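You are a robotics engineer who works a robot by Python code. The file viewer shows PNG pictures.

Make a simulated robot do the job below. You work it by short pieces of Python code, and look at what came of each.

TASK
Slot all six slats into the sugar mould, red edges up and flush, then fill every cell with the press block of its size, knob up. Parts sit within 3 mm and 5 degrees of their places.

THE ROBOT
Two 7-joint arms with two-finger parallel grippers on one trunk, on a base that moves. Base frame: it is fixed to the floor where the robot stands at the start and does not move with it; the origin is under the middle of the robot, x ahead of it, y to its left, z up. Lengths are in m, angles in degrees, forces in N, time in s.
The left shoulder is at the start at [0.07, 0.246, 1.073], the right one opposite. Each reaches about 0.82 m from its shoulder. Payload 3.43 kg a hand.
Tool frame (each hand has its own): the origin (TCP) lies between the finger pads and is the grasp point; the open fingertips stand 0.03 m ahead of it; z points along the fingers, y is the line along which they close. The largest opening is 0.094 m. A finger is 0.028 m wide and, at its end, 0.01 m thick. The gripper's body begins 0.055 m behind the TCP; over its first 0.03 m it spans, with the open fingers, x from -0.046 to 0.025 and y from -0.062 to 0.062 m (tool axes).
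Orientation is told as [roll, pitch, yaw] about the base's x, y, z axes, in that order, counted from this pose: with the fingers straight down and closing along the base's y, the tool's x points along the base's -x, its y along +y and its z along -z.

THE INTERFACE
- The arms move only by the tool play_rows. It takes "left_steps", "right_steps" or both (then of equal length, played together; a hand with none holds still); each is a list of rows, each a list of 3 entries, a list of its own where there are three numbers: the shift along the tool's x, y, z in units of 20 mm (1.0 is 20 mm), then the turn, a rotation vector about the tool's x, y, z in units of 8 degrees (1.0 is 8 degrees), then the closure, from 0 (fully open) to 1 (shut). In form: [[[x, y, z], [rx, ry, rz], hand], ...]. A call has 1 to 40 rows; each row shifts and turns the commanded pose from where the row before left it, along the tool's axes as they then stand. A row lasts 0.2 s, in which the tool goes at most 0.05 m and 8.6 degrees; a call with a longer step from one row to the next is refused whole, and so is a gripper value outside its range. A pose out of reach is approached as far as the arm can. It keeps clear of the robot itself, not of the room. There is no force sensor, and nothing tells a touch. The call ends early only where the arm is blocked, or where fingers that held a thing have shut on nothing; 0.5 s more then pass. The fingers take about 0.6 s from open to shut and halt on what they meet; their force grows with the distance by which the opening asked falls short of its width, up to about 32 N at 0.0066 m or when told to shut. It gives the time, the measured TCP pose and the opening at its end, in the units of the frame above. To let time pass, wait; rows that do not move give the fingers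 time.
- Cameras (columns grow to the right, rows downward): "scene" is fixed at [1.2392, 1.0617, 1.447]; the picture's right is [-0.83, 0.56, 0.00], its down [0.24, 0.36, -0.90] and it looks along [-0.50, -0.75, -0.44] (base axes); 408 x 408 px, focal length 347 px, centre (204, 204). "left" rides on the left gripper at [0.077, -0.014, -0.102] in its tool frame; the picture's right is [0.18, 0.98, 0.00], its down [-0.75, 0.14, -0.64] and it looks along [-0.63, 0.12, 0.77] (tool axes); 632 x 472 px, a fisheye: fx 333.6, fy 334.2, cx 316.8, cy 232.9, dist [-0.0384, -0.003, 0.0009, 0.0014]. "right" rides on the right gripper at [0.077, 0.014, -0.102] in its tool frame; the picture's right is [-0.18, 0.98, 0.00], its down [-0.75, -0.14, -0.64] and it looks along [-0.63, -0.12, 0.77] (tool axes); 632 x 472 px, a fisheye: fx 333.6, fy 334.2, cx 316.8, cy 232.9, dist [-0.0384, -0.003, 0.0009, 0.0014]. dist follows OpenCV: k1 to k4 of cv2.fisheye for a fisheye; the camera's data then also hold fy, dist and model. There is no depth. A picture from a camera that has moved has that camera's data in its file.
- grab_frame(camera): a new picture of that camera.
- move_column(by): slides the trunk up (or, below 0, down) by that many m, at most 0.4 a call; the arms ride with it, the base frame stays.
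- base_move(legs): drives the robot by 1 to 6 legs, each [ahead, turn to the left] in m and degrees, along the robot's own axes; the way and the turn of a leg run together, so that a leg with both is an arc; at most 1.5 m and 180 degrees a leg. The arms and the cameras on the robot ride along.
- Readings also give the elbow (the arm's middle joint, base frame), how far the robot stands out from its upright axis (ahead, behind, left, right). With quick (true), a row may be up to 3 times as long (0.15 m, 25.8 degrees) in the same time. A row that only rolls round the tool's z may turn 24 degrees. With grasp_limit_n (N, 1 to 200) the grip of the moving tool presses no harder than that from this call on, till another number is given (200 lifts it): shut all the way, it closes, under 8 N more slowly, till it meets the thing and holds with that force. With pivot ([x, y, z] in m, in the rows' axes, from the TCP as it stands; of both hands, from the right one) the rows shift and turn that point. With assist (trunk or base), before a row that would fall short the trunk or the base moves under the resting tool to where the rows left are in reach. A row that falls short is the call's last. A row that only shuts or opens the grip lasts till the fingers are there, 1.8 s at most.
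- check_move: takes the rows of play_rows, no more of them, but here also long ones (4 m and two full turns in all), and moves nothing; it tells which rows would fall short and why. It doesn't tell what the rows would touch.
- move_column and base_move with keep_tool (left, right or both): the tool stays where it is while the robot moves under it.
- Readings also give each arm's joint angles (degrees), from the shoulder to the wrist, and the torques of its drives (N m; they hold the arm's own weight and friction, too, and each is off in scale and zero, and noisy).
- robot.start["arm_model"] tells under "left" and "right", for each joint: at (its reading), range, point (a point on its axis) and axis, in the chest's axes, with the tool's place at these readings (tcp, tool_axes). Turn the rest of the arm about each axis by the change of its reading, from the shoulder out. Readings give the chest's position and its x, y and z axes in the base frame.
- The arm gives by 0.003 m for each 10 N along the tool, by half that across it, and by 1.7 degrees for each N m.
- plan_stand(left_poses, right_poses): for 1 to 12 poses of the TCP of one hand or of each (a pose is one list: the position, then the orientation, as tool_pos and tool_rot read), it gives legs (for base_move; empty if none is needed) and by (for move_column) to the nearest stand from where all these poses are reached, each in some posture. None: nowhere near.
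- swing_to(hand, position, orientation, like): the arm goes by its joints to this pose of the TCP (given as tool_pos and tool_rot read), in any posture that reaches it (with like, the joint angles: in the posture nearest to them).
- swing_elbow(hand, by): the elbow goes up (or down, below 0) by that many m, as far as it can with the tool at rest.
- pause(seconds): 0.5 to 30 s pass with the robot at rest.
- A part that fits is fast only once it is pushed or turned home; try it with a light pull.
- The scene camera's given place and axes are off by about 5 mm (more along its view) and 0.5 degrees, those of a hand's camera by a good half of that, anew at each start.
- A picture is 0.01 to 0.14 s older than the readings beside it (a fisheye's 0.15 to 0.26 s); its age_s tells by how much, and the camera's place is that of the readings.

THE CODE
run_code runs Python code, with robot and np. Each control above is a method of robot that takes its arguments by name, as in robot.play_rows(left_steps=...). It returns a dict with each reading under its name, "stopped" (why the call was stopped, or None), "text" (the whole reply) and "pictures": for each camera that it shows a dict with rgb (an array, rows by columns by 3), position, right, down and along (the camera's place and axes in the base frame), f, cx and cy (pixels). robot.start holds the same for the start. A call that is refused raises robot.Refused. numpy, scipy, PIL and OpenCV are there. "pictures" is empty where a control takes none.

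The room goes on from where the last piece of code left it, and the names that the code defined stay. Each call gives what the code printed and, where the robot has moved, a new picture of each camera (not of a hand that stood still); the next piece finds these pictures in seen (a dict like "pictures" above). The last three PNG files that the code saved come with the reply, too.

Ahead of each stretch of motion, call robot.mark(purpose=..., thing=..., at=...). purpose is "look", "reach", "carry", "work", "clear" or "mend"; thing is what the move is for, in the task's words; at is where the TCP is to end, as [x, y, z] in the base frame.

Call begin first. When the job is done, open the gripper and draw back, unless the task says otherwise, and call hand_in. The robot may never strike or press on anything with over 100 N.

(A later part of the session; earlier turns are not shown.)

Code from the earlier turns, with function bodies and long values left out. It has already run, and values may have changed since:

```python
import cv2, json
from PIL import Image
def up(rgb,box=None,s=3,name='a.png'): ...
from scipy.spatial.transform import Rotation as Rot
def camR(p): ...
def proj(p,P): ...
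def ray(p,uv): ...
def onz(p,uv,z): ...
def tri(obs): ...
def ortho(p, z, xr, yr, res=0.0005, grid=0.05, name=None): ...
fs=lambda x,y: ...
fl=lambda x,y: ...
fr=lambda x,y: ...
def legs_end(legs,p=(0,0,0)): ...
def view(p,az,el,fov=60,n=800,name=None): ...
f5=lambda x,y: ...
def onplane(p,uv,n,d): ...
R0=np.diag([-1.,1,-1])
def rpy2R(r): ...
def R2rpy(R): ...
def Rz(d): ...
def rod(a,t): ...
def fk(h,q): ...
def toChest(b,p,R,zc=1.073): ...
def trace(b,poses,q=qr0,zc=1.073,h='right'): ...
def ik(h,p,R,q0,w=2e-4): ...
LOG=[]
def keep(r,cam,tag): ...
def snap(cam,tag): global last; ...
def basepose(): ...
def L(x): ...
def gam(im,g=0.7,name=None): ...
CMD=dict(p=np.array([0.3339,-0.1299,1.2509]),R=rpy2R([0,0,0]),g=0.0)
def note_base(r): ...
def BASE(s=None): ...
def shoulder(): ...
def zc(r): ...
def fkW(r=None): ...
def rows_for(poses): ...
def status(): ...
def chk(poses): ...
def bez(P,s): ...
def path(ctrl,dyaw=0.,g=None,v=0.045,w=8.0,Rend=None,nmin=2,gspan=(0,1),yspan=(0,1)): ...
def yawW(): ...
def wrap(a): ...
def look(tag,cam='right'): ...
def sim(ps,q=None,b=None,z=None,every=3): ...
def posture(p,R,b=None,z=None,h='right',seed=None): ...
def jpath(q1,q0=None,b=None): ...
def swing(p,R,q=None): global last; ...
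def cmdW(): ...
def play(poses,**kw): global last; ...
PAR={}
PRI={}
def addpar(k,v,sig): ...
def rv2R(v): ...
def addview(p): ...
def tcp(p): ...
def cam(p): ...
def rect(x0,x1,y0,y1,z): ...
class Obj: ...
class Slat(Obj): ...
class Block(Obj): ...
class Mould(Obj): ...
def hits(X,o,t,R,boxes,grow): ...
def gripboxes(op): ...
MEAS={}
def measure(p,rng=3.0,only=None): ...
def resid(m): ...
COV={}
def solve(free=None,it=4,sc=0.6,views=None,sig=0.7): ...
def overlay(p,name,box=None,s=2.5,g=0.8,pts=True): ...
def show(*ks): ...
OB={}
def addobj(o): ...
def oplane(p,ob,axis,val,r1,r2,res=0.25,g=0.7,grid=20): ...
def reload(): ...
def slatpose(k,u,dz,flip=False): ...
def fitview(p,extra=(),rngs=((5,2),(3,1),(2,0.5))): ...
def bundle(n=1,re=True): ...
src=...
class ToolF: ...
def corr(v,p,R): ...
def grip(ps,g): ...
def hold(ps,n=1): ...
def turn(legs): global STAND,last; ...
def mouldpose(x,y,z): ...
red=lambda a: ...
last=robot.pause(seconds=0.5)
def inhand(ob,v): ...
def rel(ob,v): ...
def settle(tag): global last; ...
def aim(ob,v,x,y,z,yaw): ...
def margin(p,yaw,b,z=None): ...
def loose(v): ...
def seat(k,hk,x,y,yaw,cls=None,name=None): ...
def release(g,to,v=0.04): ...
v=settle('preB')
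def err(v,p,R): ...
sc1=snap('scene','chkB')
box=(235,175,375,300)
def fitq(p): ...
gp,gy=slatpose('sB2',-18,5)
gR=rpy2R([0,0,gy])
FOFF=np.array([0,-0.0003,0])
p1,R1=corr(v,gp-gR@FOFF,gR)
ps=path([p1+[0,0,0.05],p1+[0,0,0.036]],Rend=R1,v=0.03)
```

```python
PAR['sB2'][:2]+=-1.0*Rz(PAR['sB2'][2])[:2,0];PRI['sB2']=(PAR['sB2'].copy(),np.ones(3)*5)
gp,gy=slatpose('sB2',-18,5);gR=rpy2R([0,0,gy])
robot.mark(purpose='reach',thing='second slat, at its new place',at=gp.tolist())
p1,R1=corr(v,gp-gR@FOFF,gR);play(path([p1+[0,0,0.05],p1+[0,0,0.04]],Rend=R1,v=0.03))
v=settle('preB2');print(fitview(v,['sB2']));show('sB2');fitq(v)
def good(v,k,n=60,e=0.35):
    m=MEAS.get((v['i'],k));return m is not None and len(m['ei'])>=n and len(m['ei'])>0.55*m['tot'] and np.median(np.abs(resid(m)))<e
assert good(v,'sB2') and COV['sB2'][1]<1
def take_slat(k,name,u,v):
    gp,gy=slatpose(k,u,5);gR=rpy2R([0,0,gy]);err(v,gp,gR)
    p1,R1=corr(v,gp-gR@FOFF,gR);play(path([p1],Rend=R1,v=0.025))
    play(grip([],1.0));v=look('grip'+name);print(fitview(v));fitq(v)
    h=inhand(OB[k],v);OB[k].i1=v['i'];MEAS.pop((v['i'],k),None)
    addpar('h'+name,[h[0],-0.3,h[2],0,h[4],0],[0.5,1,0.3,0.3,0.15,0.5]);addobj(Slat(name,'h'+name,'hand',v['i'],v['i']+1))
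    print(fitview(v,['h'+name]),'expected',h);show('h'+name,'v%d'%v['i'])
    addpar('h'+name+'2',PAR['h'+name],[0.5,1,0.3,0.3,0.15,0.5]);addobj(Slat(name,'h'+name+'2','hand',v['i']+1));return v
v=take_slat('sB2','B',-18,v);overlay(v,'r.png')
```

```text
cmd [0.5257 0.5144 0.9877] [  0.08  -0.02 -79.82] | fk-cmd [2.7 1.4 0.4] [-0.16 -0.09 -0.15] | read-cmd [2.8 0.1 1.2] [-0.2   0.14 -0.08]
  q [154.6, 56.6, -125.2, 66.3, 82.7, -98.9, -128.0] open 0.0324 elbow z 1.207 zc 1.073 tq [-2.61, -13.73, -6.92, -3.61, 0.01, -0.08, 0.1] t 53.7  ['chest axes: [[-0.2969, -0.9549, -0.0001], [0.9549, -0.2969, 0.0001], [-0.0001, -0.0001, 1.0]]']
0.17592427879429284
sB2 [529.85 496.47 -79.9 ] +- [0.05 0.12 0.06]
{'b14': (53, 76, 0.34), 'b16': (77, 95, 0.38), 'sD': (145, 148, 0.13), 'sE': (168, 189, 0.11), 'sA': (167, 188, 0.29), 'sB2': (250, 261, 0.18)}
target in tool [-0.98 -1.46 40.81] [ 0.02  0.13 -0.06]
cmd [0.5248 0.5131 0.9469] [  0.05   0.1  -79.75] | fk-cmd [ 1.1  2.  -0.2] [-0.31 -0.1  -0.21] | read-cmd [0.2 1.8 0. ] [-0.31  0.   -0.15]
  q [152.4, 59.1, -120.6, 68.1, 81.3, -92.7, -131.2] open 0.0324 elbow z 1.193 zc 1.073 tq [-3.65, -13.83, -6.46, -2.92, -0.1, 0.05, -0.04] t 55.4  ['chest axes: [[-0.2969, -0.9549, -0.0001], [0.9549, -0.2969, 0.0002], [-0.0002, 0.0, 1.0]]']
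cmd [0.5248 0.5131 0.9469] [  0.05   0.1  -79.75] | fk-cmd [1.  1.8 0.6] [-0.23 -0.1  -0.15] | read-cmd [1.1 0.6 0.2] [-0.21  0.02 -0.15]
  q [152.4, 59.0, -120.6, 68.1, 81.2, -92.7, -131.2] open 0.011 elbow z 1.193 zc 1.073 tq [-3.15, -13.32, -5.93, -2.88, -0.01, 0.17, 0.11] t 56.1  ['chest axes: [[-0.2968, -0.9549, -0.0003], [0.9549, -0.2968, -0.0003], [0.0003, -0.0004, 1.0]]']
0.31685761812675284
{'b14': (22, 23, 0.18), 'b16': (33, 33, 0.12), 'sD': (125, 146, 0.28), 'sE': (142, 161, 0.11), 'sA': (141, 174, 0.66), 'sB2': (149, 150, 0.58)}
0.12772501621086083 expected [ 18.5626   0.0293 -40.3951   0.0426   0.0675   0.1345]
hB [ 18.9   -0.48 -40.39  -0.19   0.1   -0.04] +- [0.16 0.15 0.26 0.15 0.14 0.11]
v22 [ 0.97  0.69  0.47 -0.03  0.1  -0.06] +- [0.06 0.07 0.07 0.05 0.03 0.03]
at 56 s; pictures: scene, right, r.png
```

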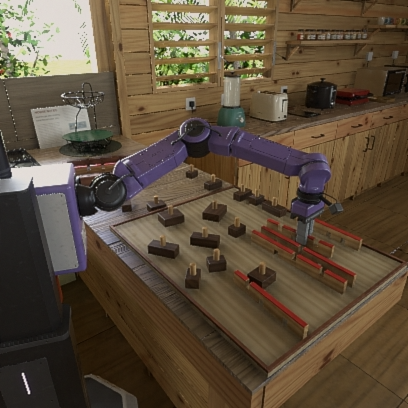

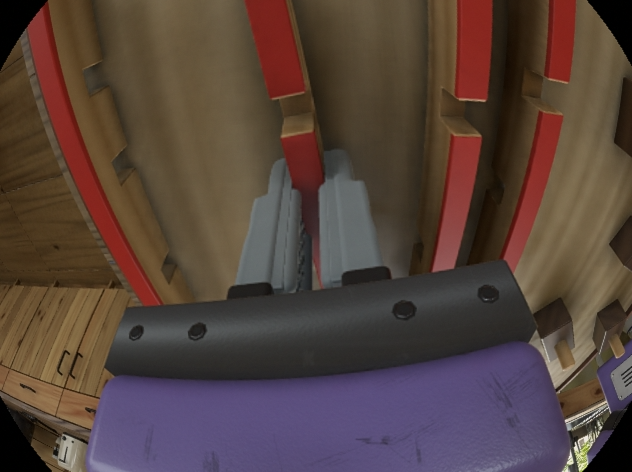

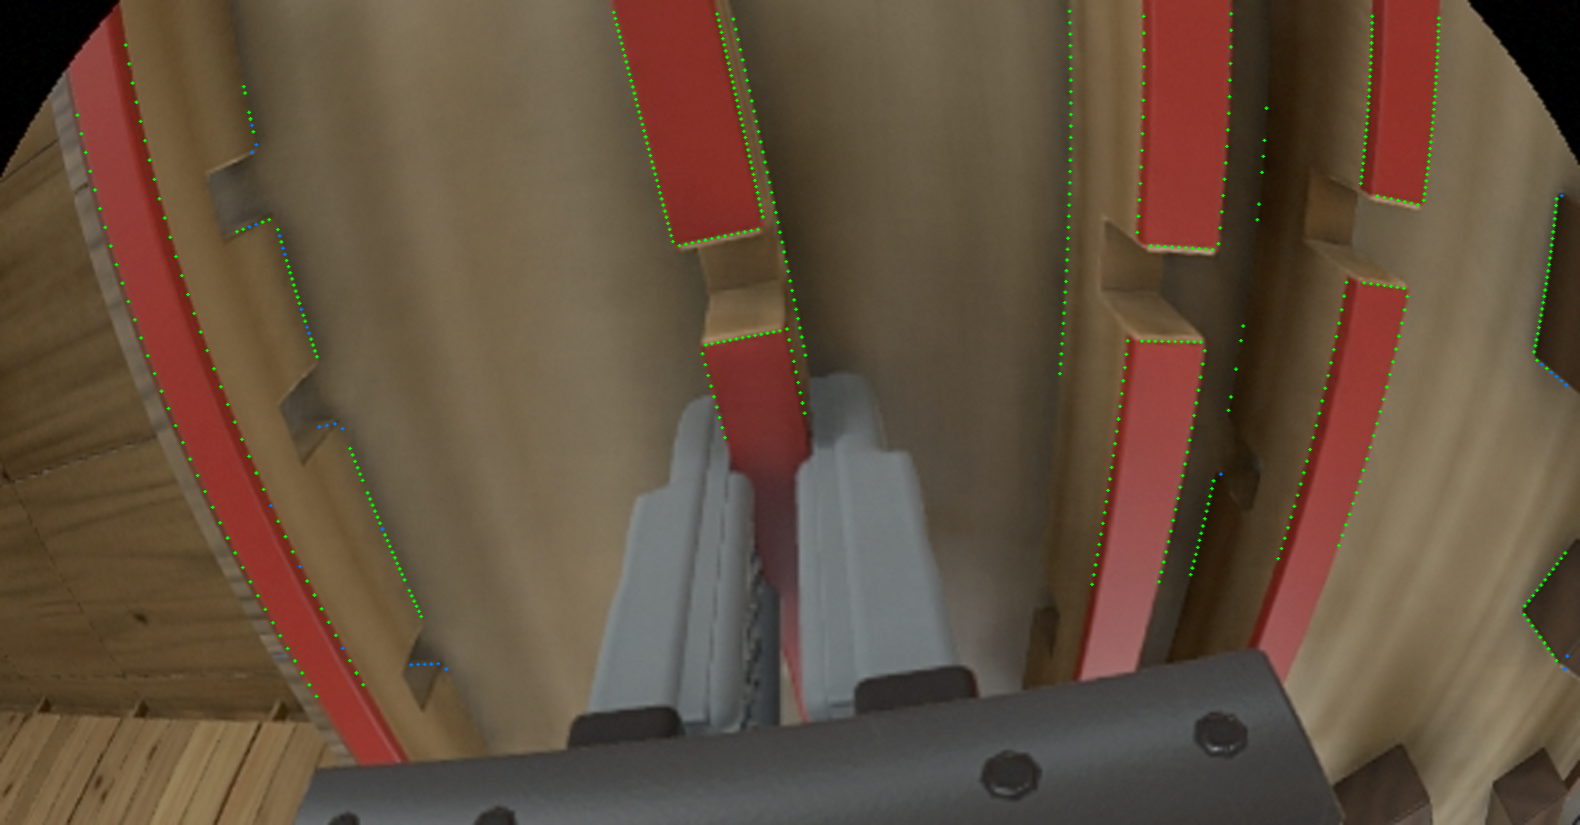

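```python
def timed(X,u,vmax,dyaw,Rend,g,w=8.2,gspan=(0,1)):
    """rows along polyline X; u is the share of the turn done at each point; vmax the step allowed at each point"""
    p,R=cmdW();g0=CMD['g'];g=g0 if g is None else g
    rv=Rot.from_matrix((Rz(dyaw)@R).T@Rend).as_rotvec();assert np.linalg.norm(rv)<0.9
    d=np.linalg.norm(np.diff(X,axis=0),axis=1)
    T=np.r_[0,np.cumsum(np.maximum(np.maximum(d/vmax[1:],np.diff(u)*(abs(dyaw)+np.degrees(np.linalg.norm(rv)))/w),1e-9))];n=1
    while True:
        sp=np.minimum(1,np.minimum((np.arange(n)+1)/1.8,(n-np.arange(n))/2.2))
        if sp.sum()>=T[-1]: break
        n+=1
    tt=np.cumsum(sp)/sp.sum()*T[-1];out=[]
    for t in tt:
        y=np.interp(t,T,u)
        out.append((np.array([np.interp(t,T,X[:,k]) for k in range(3)]),Rz(dyaw*y)@R@Rot.from_rotvec(rv*y).as_matrix(),g0+(g-g0)*np.clip((y-gspan[0])/(gspan[1]-gspan[0]),0,1)))
    return out
def j7turn(p1,R1):
    """the way round that keeps the last joint inside its range"""
    p,R=cmdW();s=shoulder();az=lambda x:np.degrees(np.arctan2(x[1]-s[1],x[0]-s[0]))%360
    d=wrap(R2rpy(R1)[2]-R2rpy(R)[2]);j=last['right_joint angles'][6]+az(p1)-az(p)
    return min((d,d+360,d-360),key=lambda x:abs(j-x))
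def arch(p1,R1,ztop,d0=0.03,d1=0.015,g=None,rmin=0.38,dyaw=None,c=0.10,gspan=(0,1)):
    p,R=cmdW();s=shoulder()[:2];p1=np.array(p1);t=np.linspace(0,1,200);mid=(p[:2]+p1[:2])/2
    n=np.array([p1[1]-p[1],p[0]-p1[0]]);n/=np.linalg.norm(n)
    if n@(mid-s)<0: n=-n
    if n[0]>0.5: n=-n
    rm=min(rmin,np.linalg.norm(p[:2]-s),np.linalg.norm(p1[:2]-s))-0.002
    for bl in np.arange(0,0.8,0.01):
        H=bez([p[:2],mid+n*bl,p1[:2]],t)
        if np.linalg.norm(H-s,axis=1).min()>=rm: break
    L=np.r_[0,np.cumsum(np.linalg.norm(np.diff(H,axis=0),axis=1))];c=min(c,L[-1]/2);k=np.linspace(0,1,40);Le=L[-1]
    SZ=np.vstack([bez([(0,p[2]),(0,p[2]+d0)],k),bez([(0,p[2]+d0),(0,ztop),(c,ztop)],k),bez([(c,ztop),(Le-c,ztop)],t),bez([(Le-c,ztop),(Le,ztop),(Le,p1[2]+d1)],k),bez([(Le,p1[2]+d1),(Le,p1[2])],k)])
    X=np.c_[np.interp(SZ[:,0],L,H[:,0]),np.interp(SZ[:,0],L,H[:,1]),SZ[:,1]]
    vm=np.interp(np.minimum(SZ[:,0],Le-SZ[:,0]),[0,0.07],[0.026,0.047])
    return timed(X,SZ[:,0]/Le,vm,j7turn(p1,R1) if dyaw is None else dyaw,R1,g,gspan=gspan)
def goal(hk,x,y,z,yaw):
    """true TCP pose that has the held thing at this place in the mould's frame"""
    h=PAR[hk];tm,Rm=OB['m'].pose();Rf=Rm@Rz(yaw)@Rot.from_euler('zyx',h[[5,4,3]],degrees=True).as_matrix().T
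    return mouldpose(x,y,z)-Rf@h[:3]/1e3,Rf@R0
def ok(ps): return 'every row' in chk(ps)['text']
p1,R1=goal('hB2',-54,0,12,90);ps=arch(p1,R1,1.045,d0=0.04);pe,_=goal('hB2',-54,0,-36,90)
assert ok(ps+[(pe,R1,1)]);print(np.array([x[0] for x in ps]))
robot.mark(purpose='carry',thing='second slat, to its cross slots in the mould',at=pe.tolist())
play(ps);v=settle('hoverB');print(fitview(v,['hB2']),rel(OB['hB2'],v));fitq(v);show('hB2','v%d'%v['i']);overlay(v,'r.png')
```

```text
28 rows: right hand would fall short: row 18, 19, 20, 21, 22, 23, 24, 25, 26, 28 (row 18: joint 2, 6 at its end (1 is at the shoulder); short by 0.039 m and 1.0 degrees; another posture of the arm reaches the last pose; with assist the robot looks for a place from which the rows are in reach)
Traceback (most recent call last):
  File "code38", line 42, in <module>
    assert ok(ps+[(pe,R1,1)]);print(np.array([x[0] for x in ps]))
           ~~^^^^^^^^^^^^^^^^
AssertionError
at 56 s; pictures: scene
```

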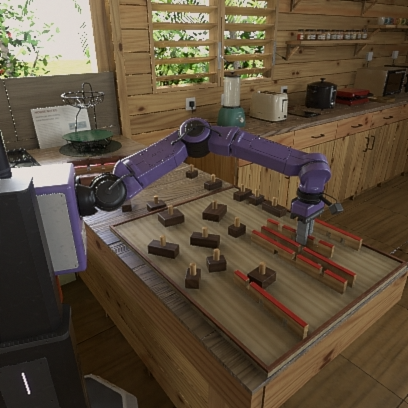

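```python
def short(ps):
    t=robot.check_move(right_steps=rows_for(ps))['text'];return '' if 'every row' in t else t.split('short:')[1][:130]
for zt in (1.03,1.07,1.12):
    for rmin in (0.30,0.38,0.44,0.5,0.55):
        ps=arch(p1,R1,zt,d0=0.04,rmin=rmin);print(zt,rmin,len(ps),short(ps+[(pe,R1,1)]) or 'ok')
sim(arch(p1,R1,1.045,d0=0.04,rmin=0.44),every=2);
```

```text
1.03 0.3 26  row 15, 16, 17, 18, 19, 20, 21, 22, 23, 24, 25, 27 (row 15: joint 2, 6 at its end (1 is at the shoulder); short by 0.018 m and 0.
1.03 0.38 26  row 17, 18, 19, 20, 21, 22, 23, 24, 25, 27 (row 17: joint 2, 5, 6 at its end (1 is at the shoulder); short by 0.024 m and 1.0 deg
1.03 0.44 27 ok
1.03 0.5 28 ok
1.03 0.55 30 ok
1.07 0.3 28  row 16, 17, 18, 19, 20, 21, 22, 23, 24, 25, 26, 27, 29 (row 16: joint 2, 6 at its end (1 is at the shoulder); short by 0.012 m an
1.07 0.38 28  row 17, 19, 20, 21, 22, 23, 24, 25, 26, 27, 29 (row 17: the arm would meet the robot's body; short by 0.022 m and 1.0 degrees; an
1.07 0.44 28 ok
1.07 0.5 30 ok
1.07 0.55 32  row 15, 28 (row 15: the arm is stretched; short by 0.036 m and 1.0 degrees; another posture of the arm reaches the last pose; wit
1.12 0.3 30  row 17, 18, 19, 20, 21, 22, 23, 24, 25, 26, 27, 28, 31 (row 17: the arm would meet the robot's body; short by 0.047 m and 1.0 deg
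1.12 0.38 31  row 19, 21, 22, 23, 24, 25, 26, 27, 28, 29, 32 (row 19: the arm would meet the robot's body; short by 0.032 m and 1.0 degrees; an
1.12 0.44 31 ok
1.12 0.5 32  row 29 (row 29: the arm would meet the robot's body; short by 0.008 m and 0.0 degrees; another posture of the arm reaches the las
1.12 0.55 35  row 14, 15, 17 (row 14: the arm is stretched; short by 0.026 m and 1.0 degrees; another posture of the arm reaches the last pose;
0 [0.525 0.513 0.961] [ 153.   58. -122.   68.   81.  -94. -130.] 0.0000 elbow z 1.20
2 [0.524 0.507 1.012] [ 155.   54. -126.   65.   83. -102. -125.] 0.0000 elbow z 1.22
4 [0.518 0.446 1.043] [ 148.   45. -118.   71.   81. -104. -118.] 0.0000 elbow z 1.24
6 [0.516 0.353 1.045] [ 138.   33. -107.   82.   81. -102. -111.] 0.0000 elbow z 1.25
8 [0.522 0.26  1.045] [ 132.   21. -100.   89.   82. -101. -101.] 0.0000 elbow z 1.25
10 [0.536 0.168 1.045] [ 128.   10.  -93.   93.   84. -102.  -88.] 0.0000 elbow z 1.25
12 [0.56  0.078 1.045] [ 127.   -1.  -87.   94.   86. -103.  -75.] 0.0000 elbow z 1.24
14 [ 0.594 -0.009  1.045] [ 126.  -10.  -81.   93.   88. -104.  -60.] 0.0000 elbow z 1.24
16 [ 0.636 -0.092  1.045] [ 126.  -17.  -74.   89.   89. -105.  -44.] 0.0000 elbow z 1.24
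18 [ 0.687 -0.17   1.045] [ 128.  -22.  -65.   83.   87. -105.  -27.] 0.0000 elbow z 1.24
20 [ 0.745 -0.243  1.045] [ 132.  -22.  -50.   74.   79. -102.  -10.] 0.0000 elbow z 1.25
22 [ 0.81  -0.31   1.045] [ 130.  -21.  -41.   60.   76. -104.    9.] 0.0000 elbow z 1.23
24 [ 0.867 -0.361  1.033] [ 124.  -20.  -34.   44.   73. -107.   26.] 0.0001 elbow z 1.21
26 [ 0.876 -0.368  1.003] [ 122.  -20.  -30.   44.   68. -102.   25.] 0.0001 elbow z 1.20
at 56 s; pictures: scene
```

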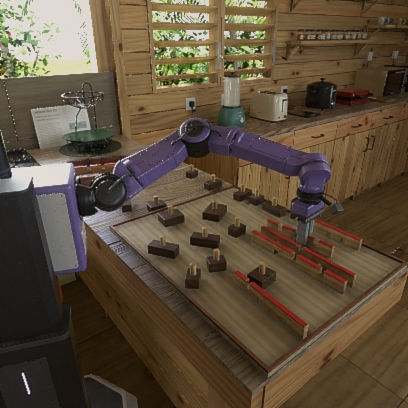

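```python
ps=arch(p1,R1,1.04,d0=0.04,rmin=0.48);assert ok(ps+[(pe,R1,1)])
robot.mark(purpose='carry',thing='second slat, to its cross slots in the mould',at=pe.tolist())
play(ps);print(last['text'].split('\n')[19:]);v=settle('hoverB');print(fitview(v,['hB2']),rel(OB['hB2'],v));fitq(v);show('hB2','v%d'%v['i']);overlay(v,'r.png')
```

```text
29 rows: every row is in reach
cmd [ 0.8759 -0.3684  1.0027] [   0.19   -0.1  -106.06] | fk-cmd [-0.1 -1.   1.5] [ 0.16  0.1  -0.06] | read-cmd [ 1.7 -2.   0. ] [0.14 0.16 0.06]
  q [124.0, -14.8, -17.3, 43.4, 53.5, -99.9, 28.9] open 0.0109 elbow z 1.2061 zc 1.073 tq [24.48, 1.7, -1.89, -5.21, -0.08, 0.06, 0.06] t 62.2  ['chest axes: [[-0.297, -0.9549, -0.0002], [0.9549, -0.297, 0.0], [-0.0001, -0.0002, 1.0]]']
[]
0.26574272348124917 [-54.6566   2.8708  12.9927  -0.1861   0.1573  89.9212]
{'m': (435, 529, 0.31), 'pC': (240, 258, 0.28), 'hB2': (151, 151, 0.11)}
hB2 [ 18.94  -0.38 -40.29  -0.11   0.13  -0.03] +- [0.16 0.15 0.26 0.14 0.14 0.11]
v23 [-0.61 -1.95  0.62 -0.05  0.1  -0.13] +- [0.09 0.09 0.09 0.05 0.04 0.02]
at 63 s; pictures: scene, right, r.png
```

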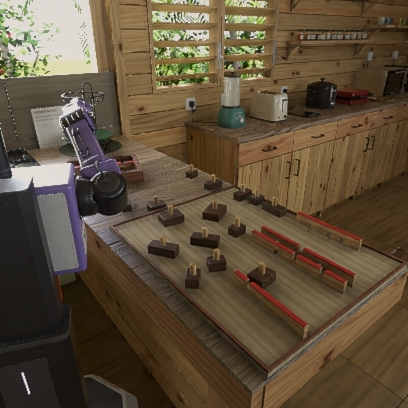

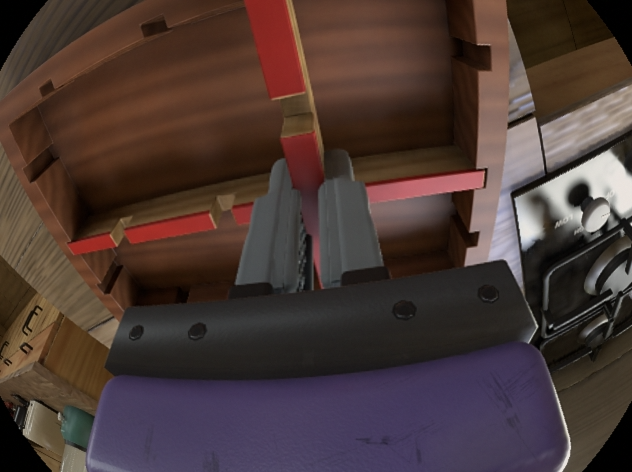

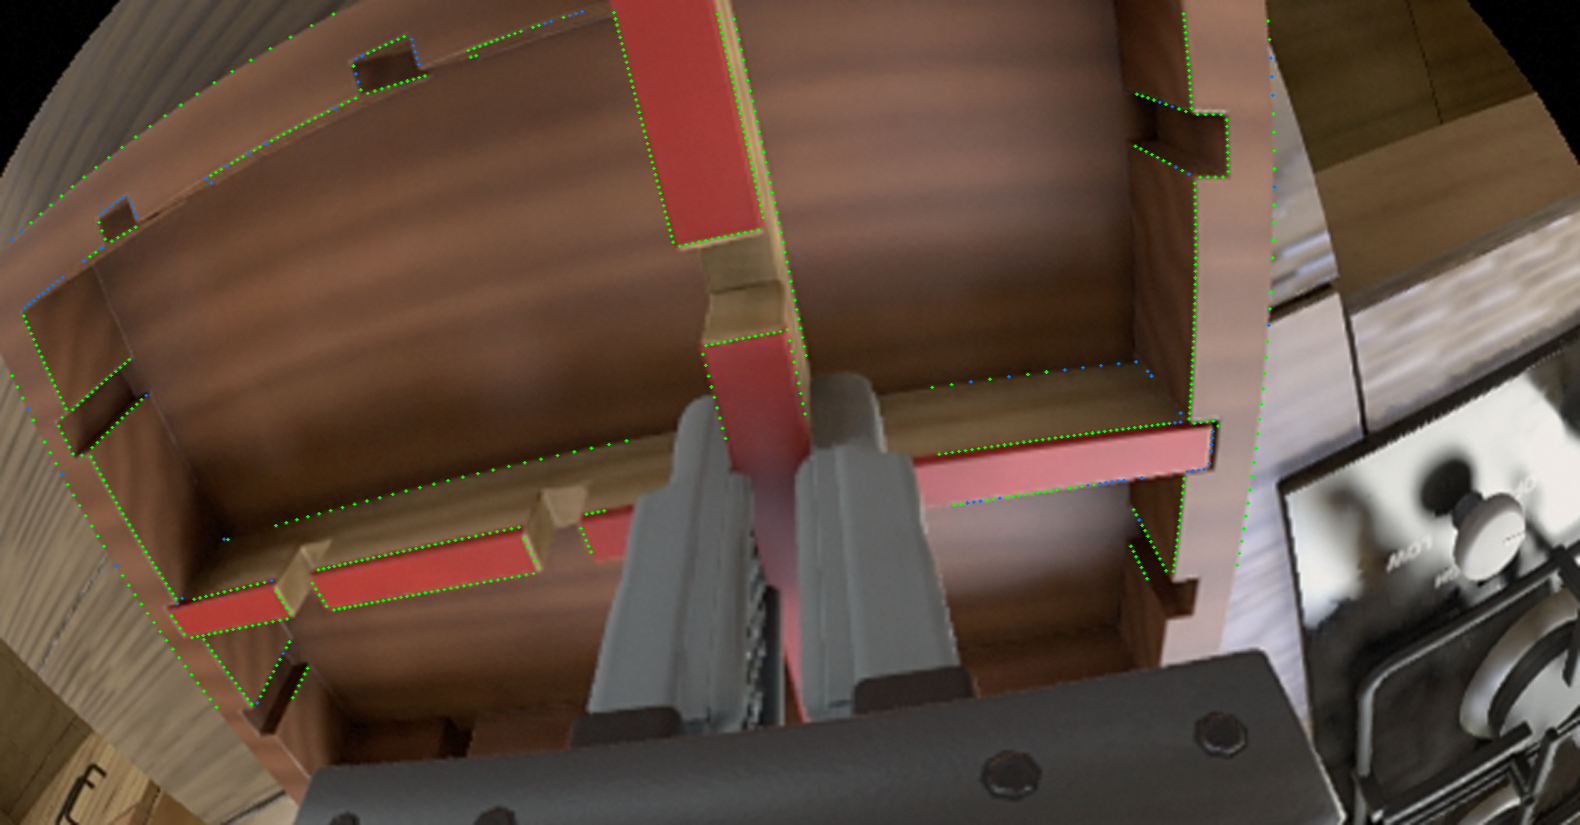

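```python
print(bundle(1,False),rel(OB['hB2'],v));show('m','mdim','dimL','dimS','he_right','v23','slat');print(rel(OB['pC'],v))
def step(hk,v,x,y,z,yaw,tag,lead=False,gain=1.0):
    r=rel(OB[hk],v);p1,R1=aim(OB[hk],v,x+(1-gain)*(r[0]-x),y+(1-gain)*(r[1]-y),z,yaw);p,R=cmdW()
    R1=R@Rot.from_rotvec(gain*Rot.from_matrix(R.T@R1).as_rotvec()).as_matrix()
    if lead: ps=[(np.r_[p1[:2],p[2]-0.0007],R1,1),(p1,R1,1)]
    else: ps=path([p1],Rend=R1,v=0.014,nmin=1)
    play(ps);v=settle(tag);e=fitview(v,[hk]);print('>>',tag,round(e,2),rel(OB[hk],v).round(2));return v
v=step('hB2',v,-54,0,2,90,'rimB')
```

```text
0.16933467903102947 [-54.8302   2.756   13.1519  -0.2012   0.1825  89.9024]
m [ 818.55 -371.21  163.95] +- [0.29 0.29 0.04]
mdim [288.6  204.54  19.67  13.6    8.05  55.03   2.59] +- [0.32 0.17 0.06 0.05 0.04 0.19 0.56]
dimL [301.08 -53.96   6.02  90.09] +- [0.36 0.07 0.06 0.08]
dimS [217.21 -59.97  11.98  59.97] +- [0.26 0.07 0.05 0.08]
he_right [-0.95 -0.74  0.08 -0.54 -0.05  0.03] +- [0.25 0.25 0.31 0.06 0.06 0.06]
v23 [-0.28 -1.5   0.64 -0.03  0.08 -0.11] +- [0.36 0.34 0.26 0.05 0.04 0.03]
slat [11.96 35.42 15.    3.33] +- [0.03 0.09 0.04 0.07]
[  0.6583  12.5412 -34.8514   0.2914   0.0654   0.1236]
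cmd [ 0.8758 -0.3654  0.9915] [   0.39   -0.28 -105.97] | fk-cmd [ 0.4 -0.2  0.5] [-0.22  0.12  0.01] | read-cmd [ 0.6 -1.4 -1.2] [-0.31  0.08 -0.03]
  q [125.9, -14.3, -14.0, 48.3, 48.8, -94.5, 26.4] open 0.0109 elbow z 1.2171 zc 1.073 tq [25.03, 1.03, -1.99, -4.94, -0.08, 0.01, 0.0] t 63.8  ['chest axes: [[-0.2969, -0.9549, -0.0003], [0.9549, -0.2969, -0.0002], [0.0001, -0.0003, 1.0]]']
>> rimB 0.16 [-53.76  -0.96   1.3    0.09  -0.42  89.91]
at 64 s; pictures: scene, right
```

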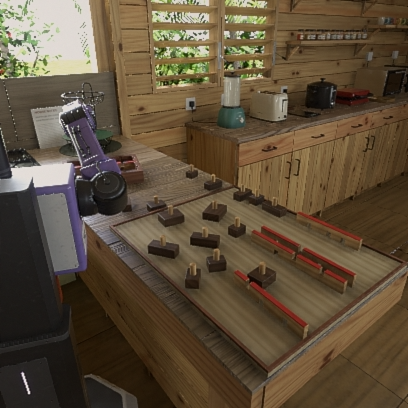

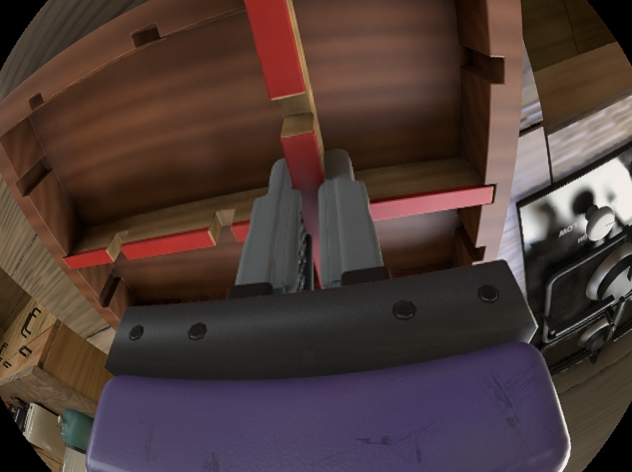

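```python
v=step('hB2',v,-53.8,0.2,-5,90,'inB',lead=True,gain=0.7)
r=rel(OB['hB2'],v)
if r[2]<-3.2 and abs(r[4])<0.8:
    v=step('hB2',v,-53.8,0.3,-36.8,90,'homeB',gain=0.5)
show('hB2');overlay(v,'r.png')
```

```text
cmd [ 0.8755 -0.3664  0.9853] [   0.33    0.02 -105.91] | fk-cmd [ 0.4 -0.3  1.1] [-0.09 -0.15 -0.11] | read-cmd [ 0.9 -0.9  1. ] [-0.06 -0.16 -0.19]
  q [124.8, -14.0, -13.9, 47.3, 48.8, -94.9, 26.8] open 0.0109 elbow z 1.2094 zc 1.073 tq [24.33, 1.16, -2.21, -5.39, -0.07, 0.08, 0.08] t 65.1  ['chest axes: [[-0.2969, -0.9549, -0.0001], [0.9549, -0.2969, -0.0001], [0.0, -0.0001, 1.0]]']
>> inB 0.15 [-53.59   0.21  -4.4    0.3    0.11  89.91]
cmd [ 0.8758 -0.3665  0.9529] [   0.18   -0.04 -105.86] | fk-cmd [-0.6  0.1  2.7] [-0.02 -0.14 -0.11] | read-cmd [-0.3 -0.3  2.3] [-0.02 -0.22 -0.24]
  q [123.5, -13.5, -11.7, 50.0, 44.4, -89.2, 24.8] open 0.011 elbow z 1.2041 zc 1.073 tq [20.71, 0.71, -1.05, -3.89, 0.06, 0.12, 0.05] t 66.8  ['chest axes: [[-0.2969, -0.9549, 0.0006], [0.9549, -0.2969, -0.0004], [0.0005, 0.0005, 1.0]]']
>> homeB 0.14 [-53.31  -0.87 -34.75   0.23   0.07  89.87]
hB2 [ 18.9   -0.44 -40.23  -0.13   0.16  -0.04] +- [0.13 0.08 0.22 0.08 0.13 0.06]
at 67 s; pictures: scene, right, r.png
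```

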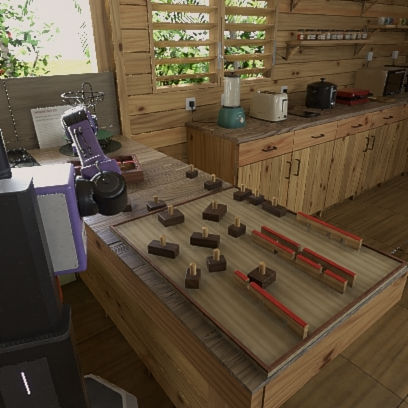

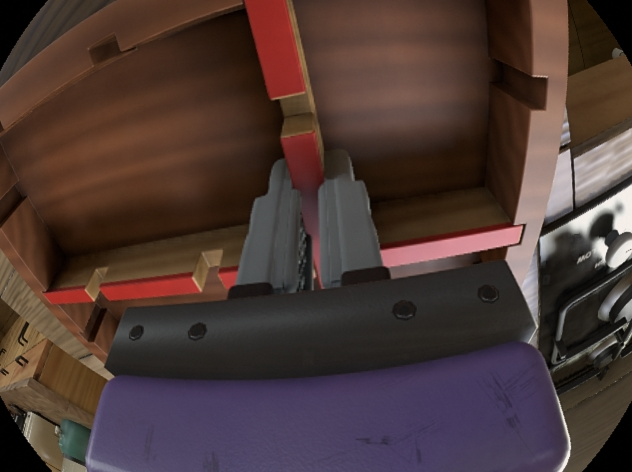

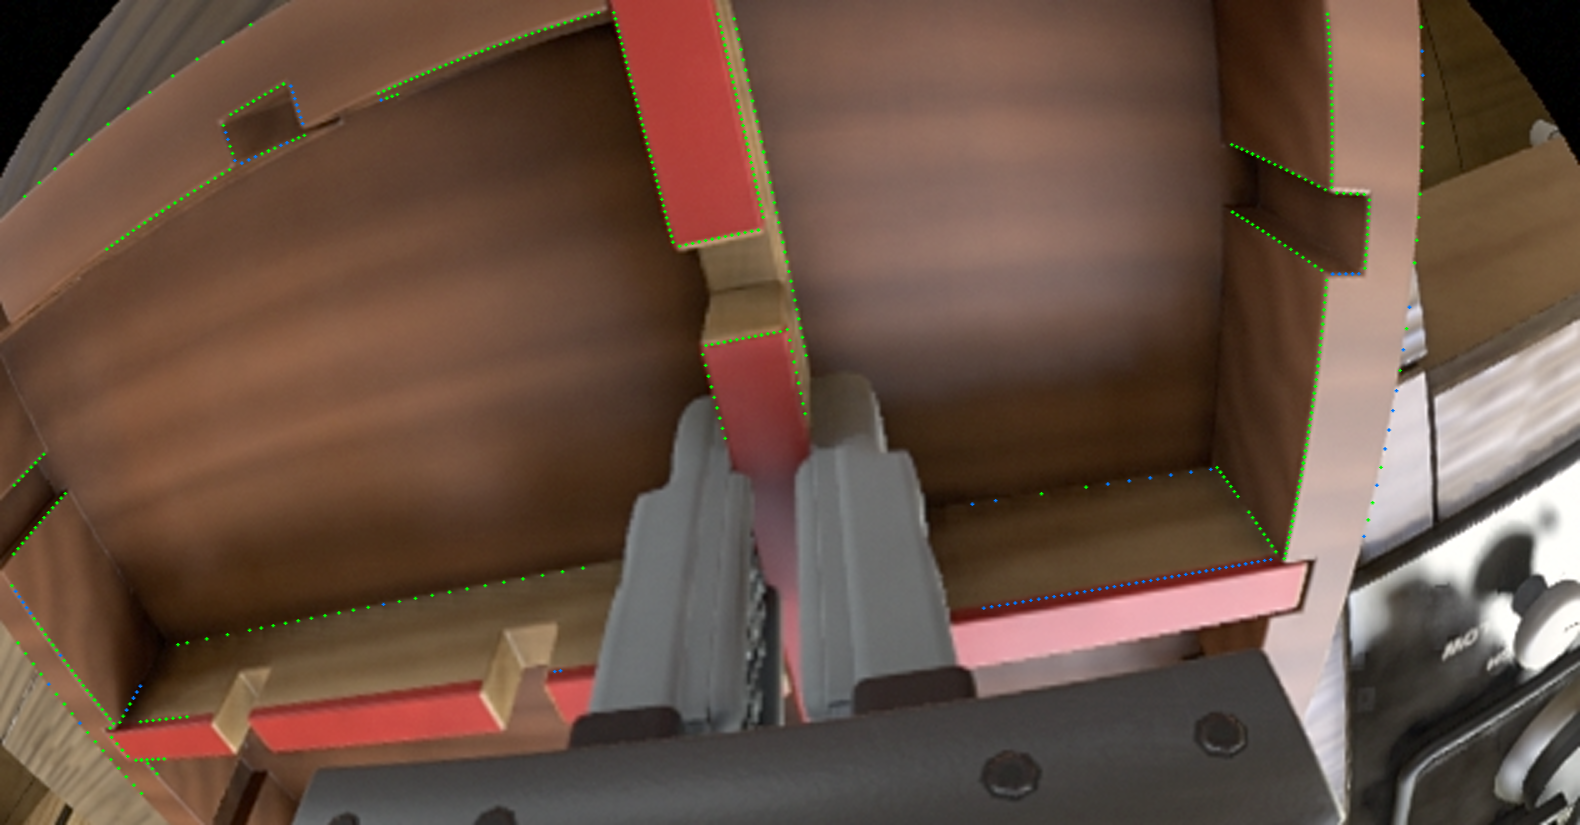

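```python
def best_arch(p1,R1,ztop,tail=(),rs=(0.34,0.38,0.42,0.45,0.48,0.51,0.54),**kw):
    res=[]
    for rmin in rs:
        ps=arch(p1,R1,ztop,rmin=rmin,**kw);s=short((ps+list(tail))[:40]) if len(ps)<=38 else 'long';res.append((rmin,ps,s))
        if len(res)>1 and not s and not res[-2][2]: break
    good_=[r for r in res if not r[2]]
    if not good_:
        for r in res: print(r[0],r[2])
        return None
    print('arch rmin',good_[-1][0],len(good_[-1][1]),'rows',[(r[0],bool(r[2])) for r in res]);return good_[-1][1]
gp,gy=slatpose('sE',0,5);gR=rpy2R([0,0,gy]);g0=CMD['g'];CMD['g']=0.66
ps=best_arch(gp+[0,0,0.045],gR,1.04,[(gp,gR,0.66)],d0=0.035);CMD['g']=g0
assert ps
robot.mark(purpose='clear',thing='second slat',at=cmdW()[0].tolist())
seat('B','hB2',-53.4,-0.8,90);play(grip([],0.66))
robot.mark(purpose='reach',thing='third slat (long, one notch below)',at=gp.tolist())
play(ps);v=settle('preE');print(fitview(v,['sE']));show('sE');fitq(v)
if good(v,'sE'): v=take_slat('sE','E',0,v)
overlay(v,'r.png')
```

```text
arch rmin 0.38 27 rows [(0.34, False), (0.38, False)]
cmd [ 0.8758 -0.3665  0.9529] [   0.18   -0.04 -105.86] | fk-cmd [-0.2  0.4  0.9] [-0.04 -0.11 -0.09] | read-cmd [ 1.2 -0.7  0.5] [ 0.07 -0.25 -0.14]
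  q [123.5, -13.6, -11.7, 50.3, 44.3, -88.8, 24.6] open 0.032 elbow z 1.2062 zc 1.073 tq [24.06, 1.71, -1.98, -5.36, 0.01, -0.03, 0.07] t 68.2  ['chest axes: [[-0.2969, -0.9549, 0.0001], [0.9549, -0.2969, -0.0001], [0.0002, 0.0001, 1.0]]']
cmd [0.6218 0.565  0.9923] [-0.    0.   94.16] | fk-cmd [ 1.7  1.2 -1.8] [-0.13 -0.02 -0.29] | read-cmd [ 2.   0.7 -1.2] [-0.   -0.   -0.26]
  q [155.9, 56.4, -136.4, 80.7, 87.3, -98.3, 40.0] open 0.032 elbow z 1.2144 zc 1.073 tq [-5.94, -12.6, -7.37, -2.66, 0.08, 0.06, -0.03] t 74.2  ['chest axes: [[-0.2969, -0.9549, 0.0], [0.9549, -0.2969, 0.0001], [-0.0001, 0.0, 1.0]]']
0.1460322087870186
sE [621.77 565.02  94.14] +- [0.03 0.05 0.03]
{'b14': (79, 95, 0.37), 'b15': (16, 20, 0.5), 'b16': (159, 193, 0.33), 'sD': (98, 112, 0.26), 'sE': (158, 187, 0.12), 'sA': (114, 130, 0.27), 'sF': (112, 112, 0.09)}
target in tool [-0.34  0.51 43.76] [ 0.03 -0.04 -0.17]
cmd [0.6209 0.5653 0.9486] [-0.03 -0.04 94.32] | fk-cmd [ 0.9  0.8 -0.8] [-0.21  0.01 -0.33] | read-cmd [ 1.3 -0.5  0.1] [-0.05  0.03 -0.32]
  q [150.9, 60.6, -131.1, 82.6, 90.5, -94.3, 36.3] open 0.032 elbow z 1.1901 zc 1.073 tq [-6.03, -12.18, -7.68, -2.15, -0.03, 0.06, 0.0] t 75.9  ['chest axes: [[-0.2969, -0.9549, -0.0001], [0.9549, -0.2969, 0.0003], [-0.0003, 0.0, 1.0]]']
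cmd [0.6209 0.5653 0.9486] [-0.03 -0.04 94.32] | fk-cmd [ 0.7  1.  -0.8] [-0.14  0.06 -0.38] | read-cmd [ 1.3 -0.5 -0.1] [-0.05  0.03 -0.32]
  q [150.9, 60.6, -131.1, 82.6, 90.5, -94.2, 36.3] open 0.0114 elbow z 1.1901 zc 1.073 tq [-5.82, -12.55, -7.77, -2.37, -0.07, 0.07, 0.0] t 76.5  ['chest axes: [[-0.2969, -0.9549, -0.0001], [0.9549, -0.2969, 0.0001], [-0.0002, 0.0, 1.0]]']
0.2706837619361402
{'b14': (28, 29, 0.2), 'b16': (188, 220, 0.36), 'sD': (104, 148, 0.33), 'sE': (71, 76, 0.13), 'sA': (57, 65, 0.62), 'sF': (78, 78, 0.06)}
0.24370315297040304 expected [ -0.1387  -0.3489 -41.1056  -0.0543  -0.062    0.12  ]
hE [ -0.16  -0.23 -41.05   0.03  -0.05   0.14] +- [0.4  0.14 0.28 0.15 0.15 0.13]
v28 [-0.2  -0.31 -0.29  0.04  0.03  0.05] +- [0.05 0.07 0.07 0.05 0.03 0.03]
at 77 s; pictures: scene, right, r.png
```

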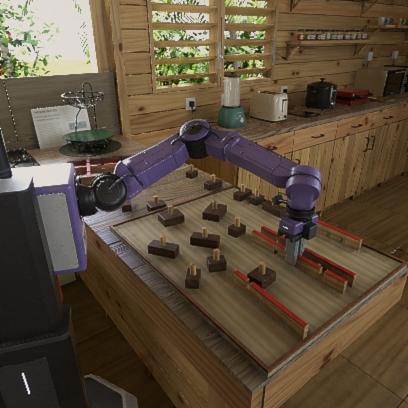

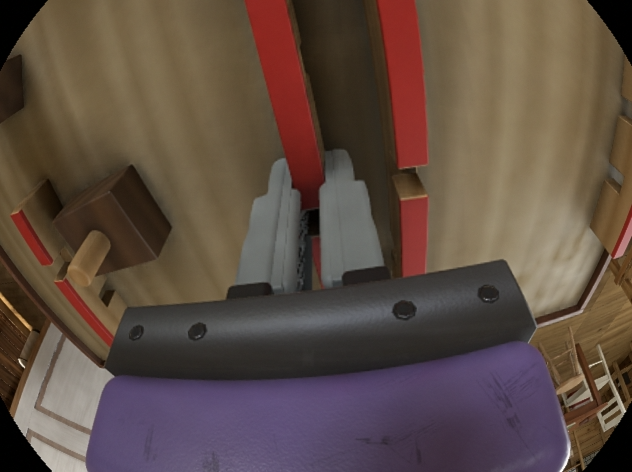

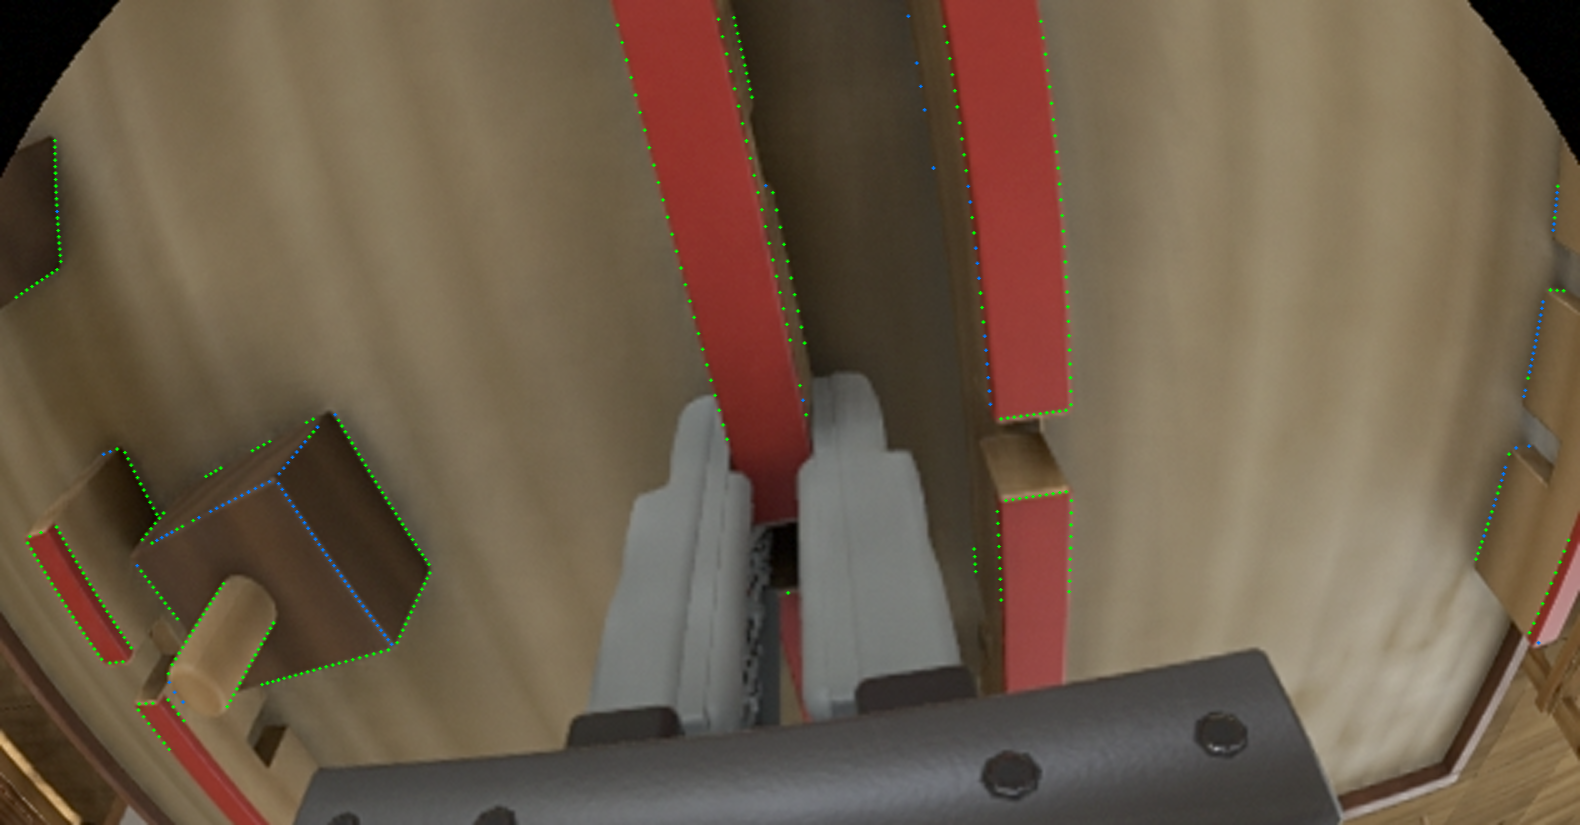

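```python
src=src.replace("min(60,max(1","min(160 if b.red else 70,max(1");reload()
def tight(hk):
    m,s=PRI[hk];m=m.copy();s=s.copy();m[[1,3,5]]=[-0.38,-0.1,-0.02];s[[1,3,5]]=[0.3,0.15,0.1];PRI[hk]=(m,s)
tight('hE');tight('hE2');fitview(v,['hE']);bundle(1,False);show('hC2','hB2','hE');print(inhand(OB['sE'],v))
p1,R1=goal('hE2',0,-60,12,0);pe,_=goal('hE2',0,-60,-36,0)
ps=best_arch(p1,R1,1.04,[(pe,R1,1)],d0=0.04);assert ps
robot.mark(purpose='carry',thing='third slat, to its long slots in the mould',at=pe.tolist())
play(ps);v=settle('hoverE');print(fitview(v,['hE2','pB']),rel(OB['hE2'],v),rel(OB['pB'],v));fitq(v);show('hE2','v%d'%v['i']);overlay(v,'m.png')
assert good(v,'m',150,0.5)
v=step('hE2',v,0,-60.1,2.3,0,'rimE',gain=0.8);overlay(v,'r.png')
```

```text
hC2 [  1.05  -0.33 -40.75  -0.11   0.02   0.04] +- [0.2  0.16 0.22 0.08 0.13 0.05]
hB2 [ 18.91  -0.45 -40.26  -0.14   0.16  -0.06] +- [0.2  0.17 0.24 0.08 0.14 0.07]
hE [ -0.17  -0.35 -41.05  -0.07  -0.03   0.03] +- [0.39 0.16 0.27 0.11 0.15 0.08]
[ -0.2045  -0.4608 -41.2146  -0.0144  -0.0652   0.1107]
arch rmin 0.45 27 rows [(0.34, True), (0.38, True), (0.42, False), (0.45, False)]
cmd [ 0.8349 -0.3135  1.0029] [ -0.03   0.05 163.83] | fk-cmd [-1.1  0.4 -0.7] [ 0.06 -0.2   0.12] | read-cmd [-0.5 -1.6 -0.9] [ 0.06 -0.07  0.07]
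  q [136.2, -12.5, -15.3, 65.6, 46.3, -88.0, 105.8] open 0.0114 elbow z 1.2558 zc 1.073 tq [23.6, 0.42, -2.62, -4.82, -0.05, 0.07, -0.02] t 83.0  ['chest axes: [[-0.2969, -0.9549, -0.0001], [0.9549, -0.2969, -0.0001], [0.0001, -0.0002, 1.0]]']
0.2405426638171659 [  0.4366 -58.0904  11.5512  -0.2774   0.2432  -0.1051] [-53.5254  -0.6321 -35.1971   0.0281   0.0798  89.937 ]
{'b3': (111, 117, 0.2), 'b4': (77, 85, 0.26), 'b10': (40, 44, 0.16), 'b12': (38, 51, 0.19), 'b14': (11, 15, 0.21), 'b16': (25, 30, 0.38), 'm': (267, 315, 0.26), 'pC': (240, 247, 0.37), 'pB': (369, 380, 0.25), 'hE2': (157, 162, 0.12)}
hE2 [ -0.42  -0.42 -41.06  -0.19  -0.04   0.01] +- [0.4  0.09 0.28 0.1  0.15 0.07]
v29 [-0.68 -1.43 -0.34  0.05 -0.04 -0.11] +- [0.08 0.05 0.07 0.02 0.05 0.01]
cmd [ 0.8359 -0.3119  0.9936] [  0.19  -0.14 163.91] | fk-cmd [-1.8  0.2  0.5] [ 0.01  0.22 -0.01] | read-cmd [-2.2 -1.7  0.9] [ 0.16  0.22 -0.01]
  q [136.6, -12.1, -13.8, 67.3, 43.5, -85.2, 105.5] open 0.0114 elbow z 1.2591 zc 1.073 tq [23.47, 1.11, -2.33, -4.99, -0.05, 0.05, 0.01] t 84.4  ['chest axes: [[-0.2969, -0.9549, -0.0002], [0.9549, -0.2969, 0.0003], [-0.0003, -0.0001, 1.0]]']
>> rimE 0.24 [  0.57 -59.65   2.75  -0.03  -0.38  -0.09]
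at 85 s; pictures: scene, right, m.png, r.png
```

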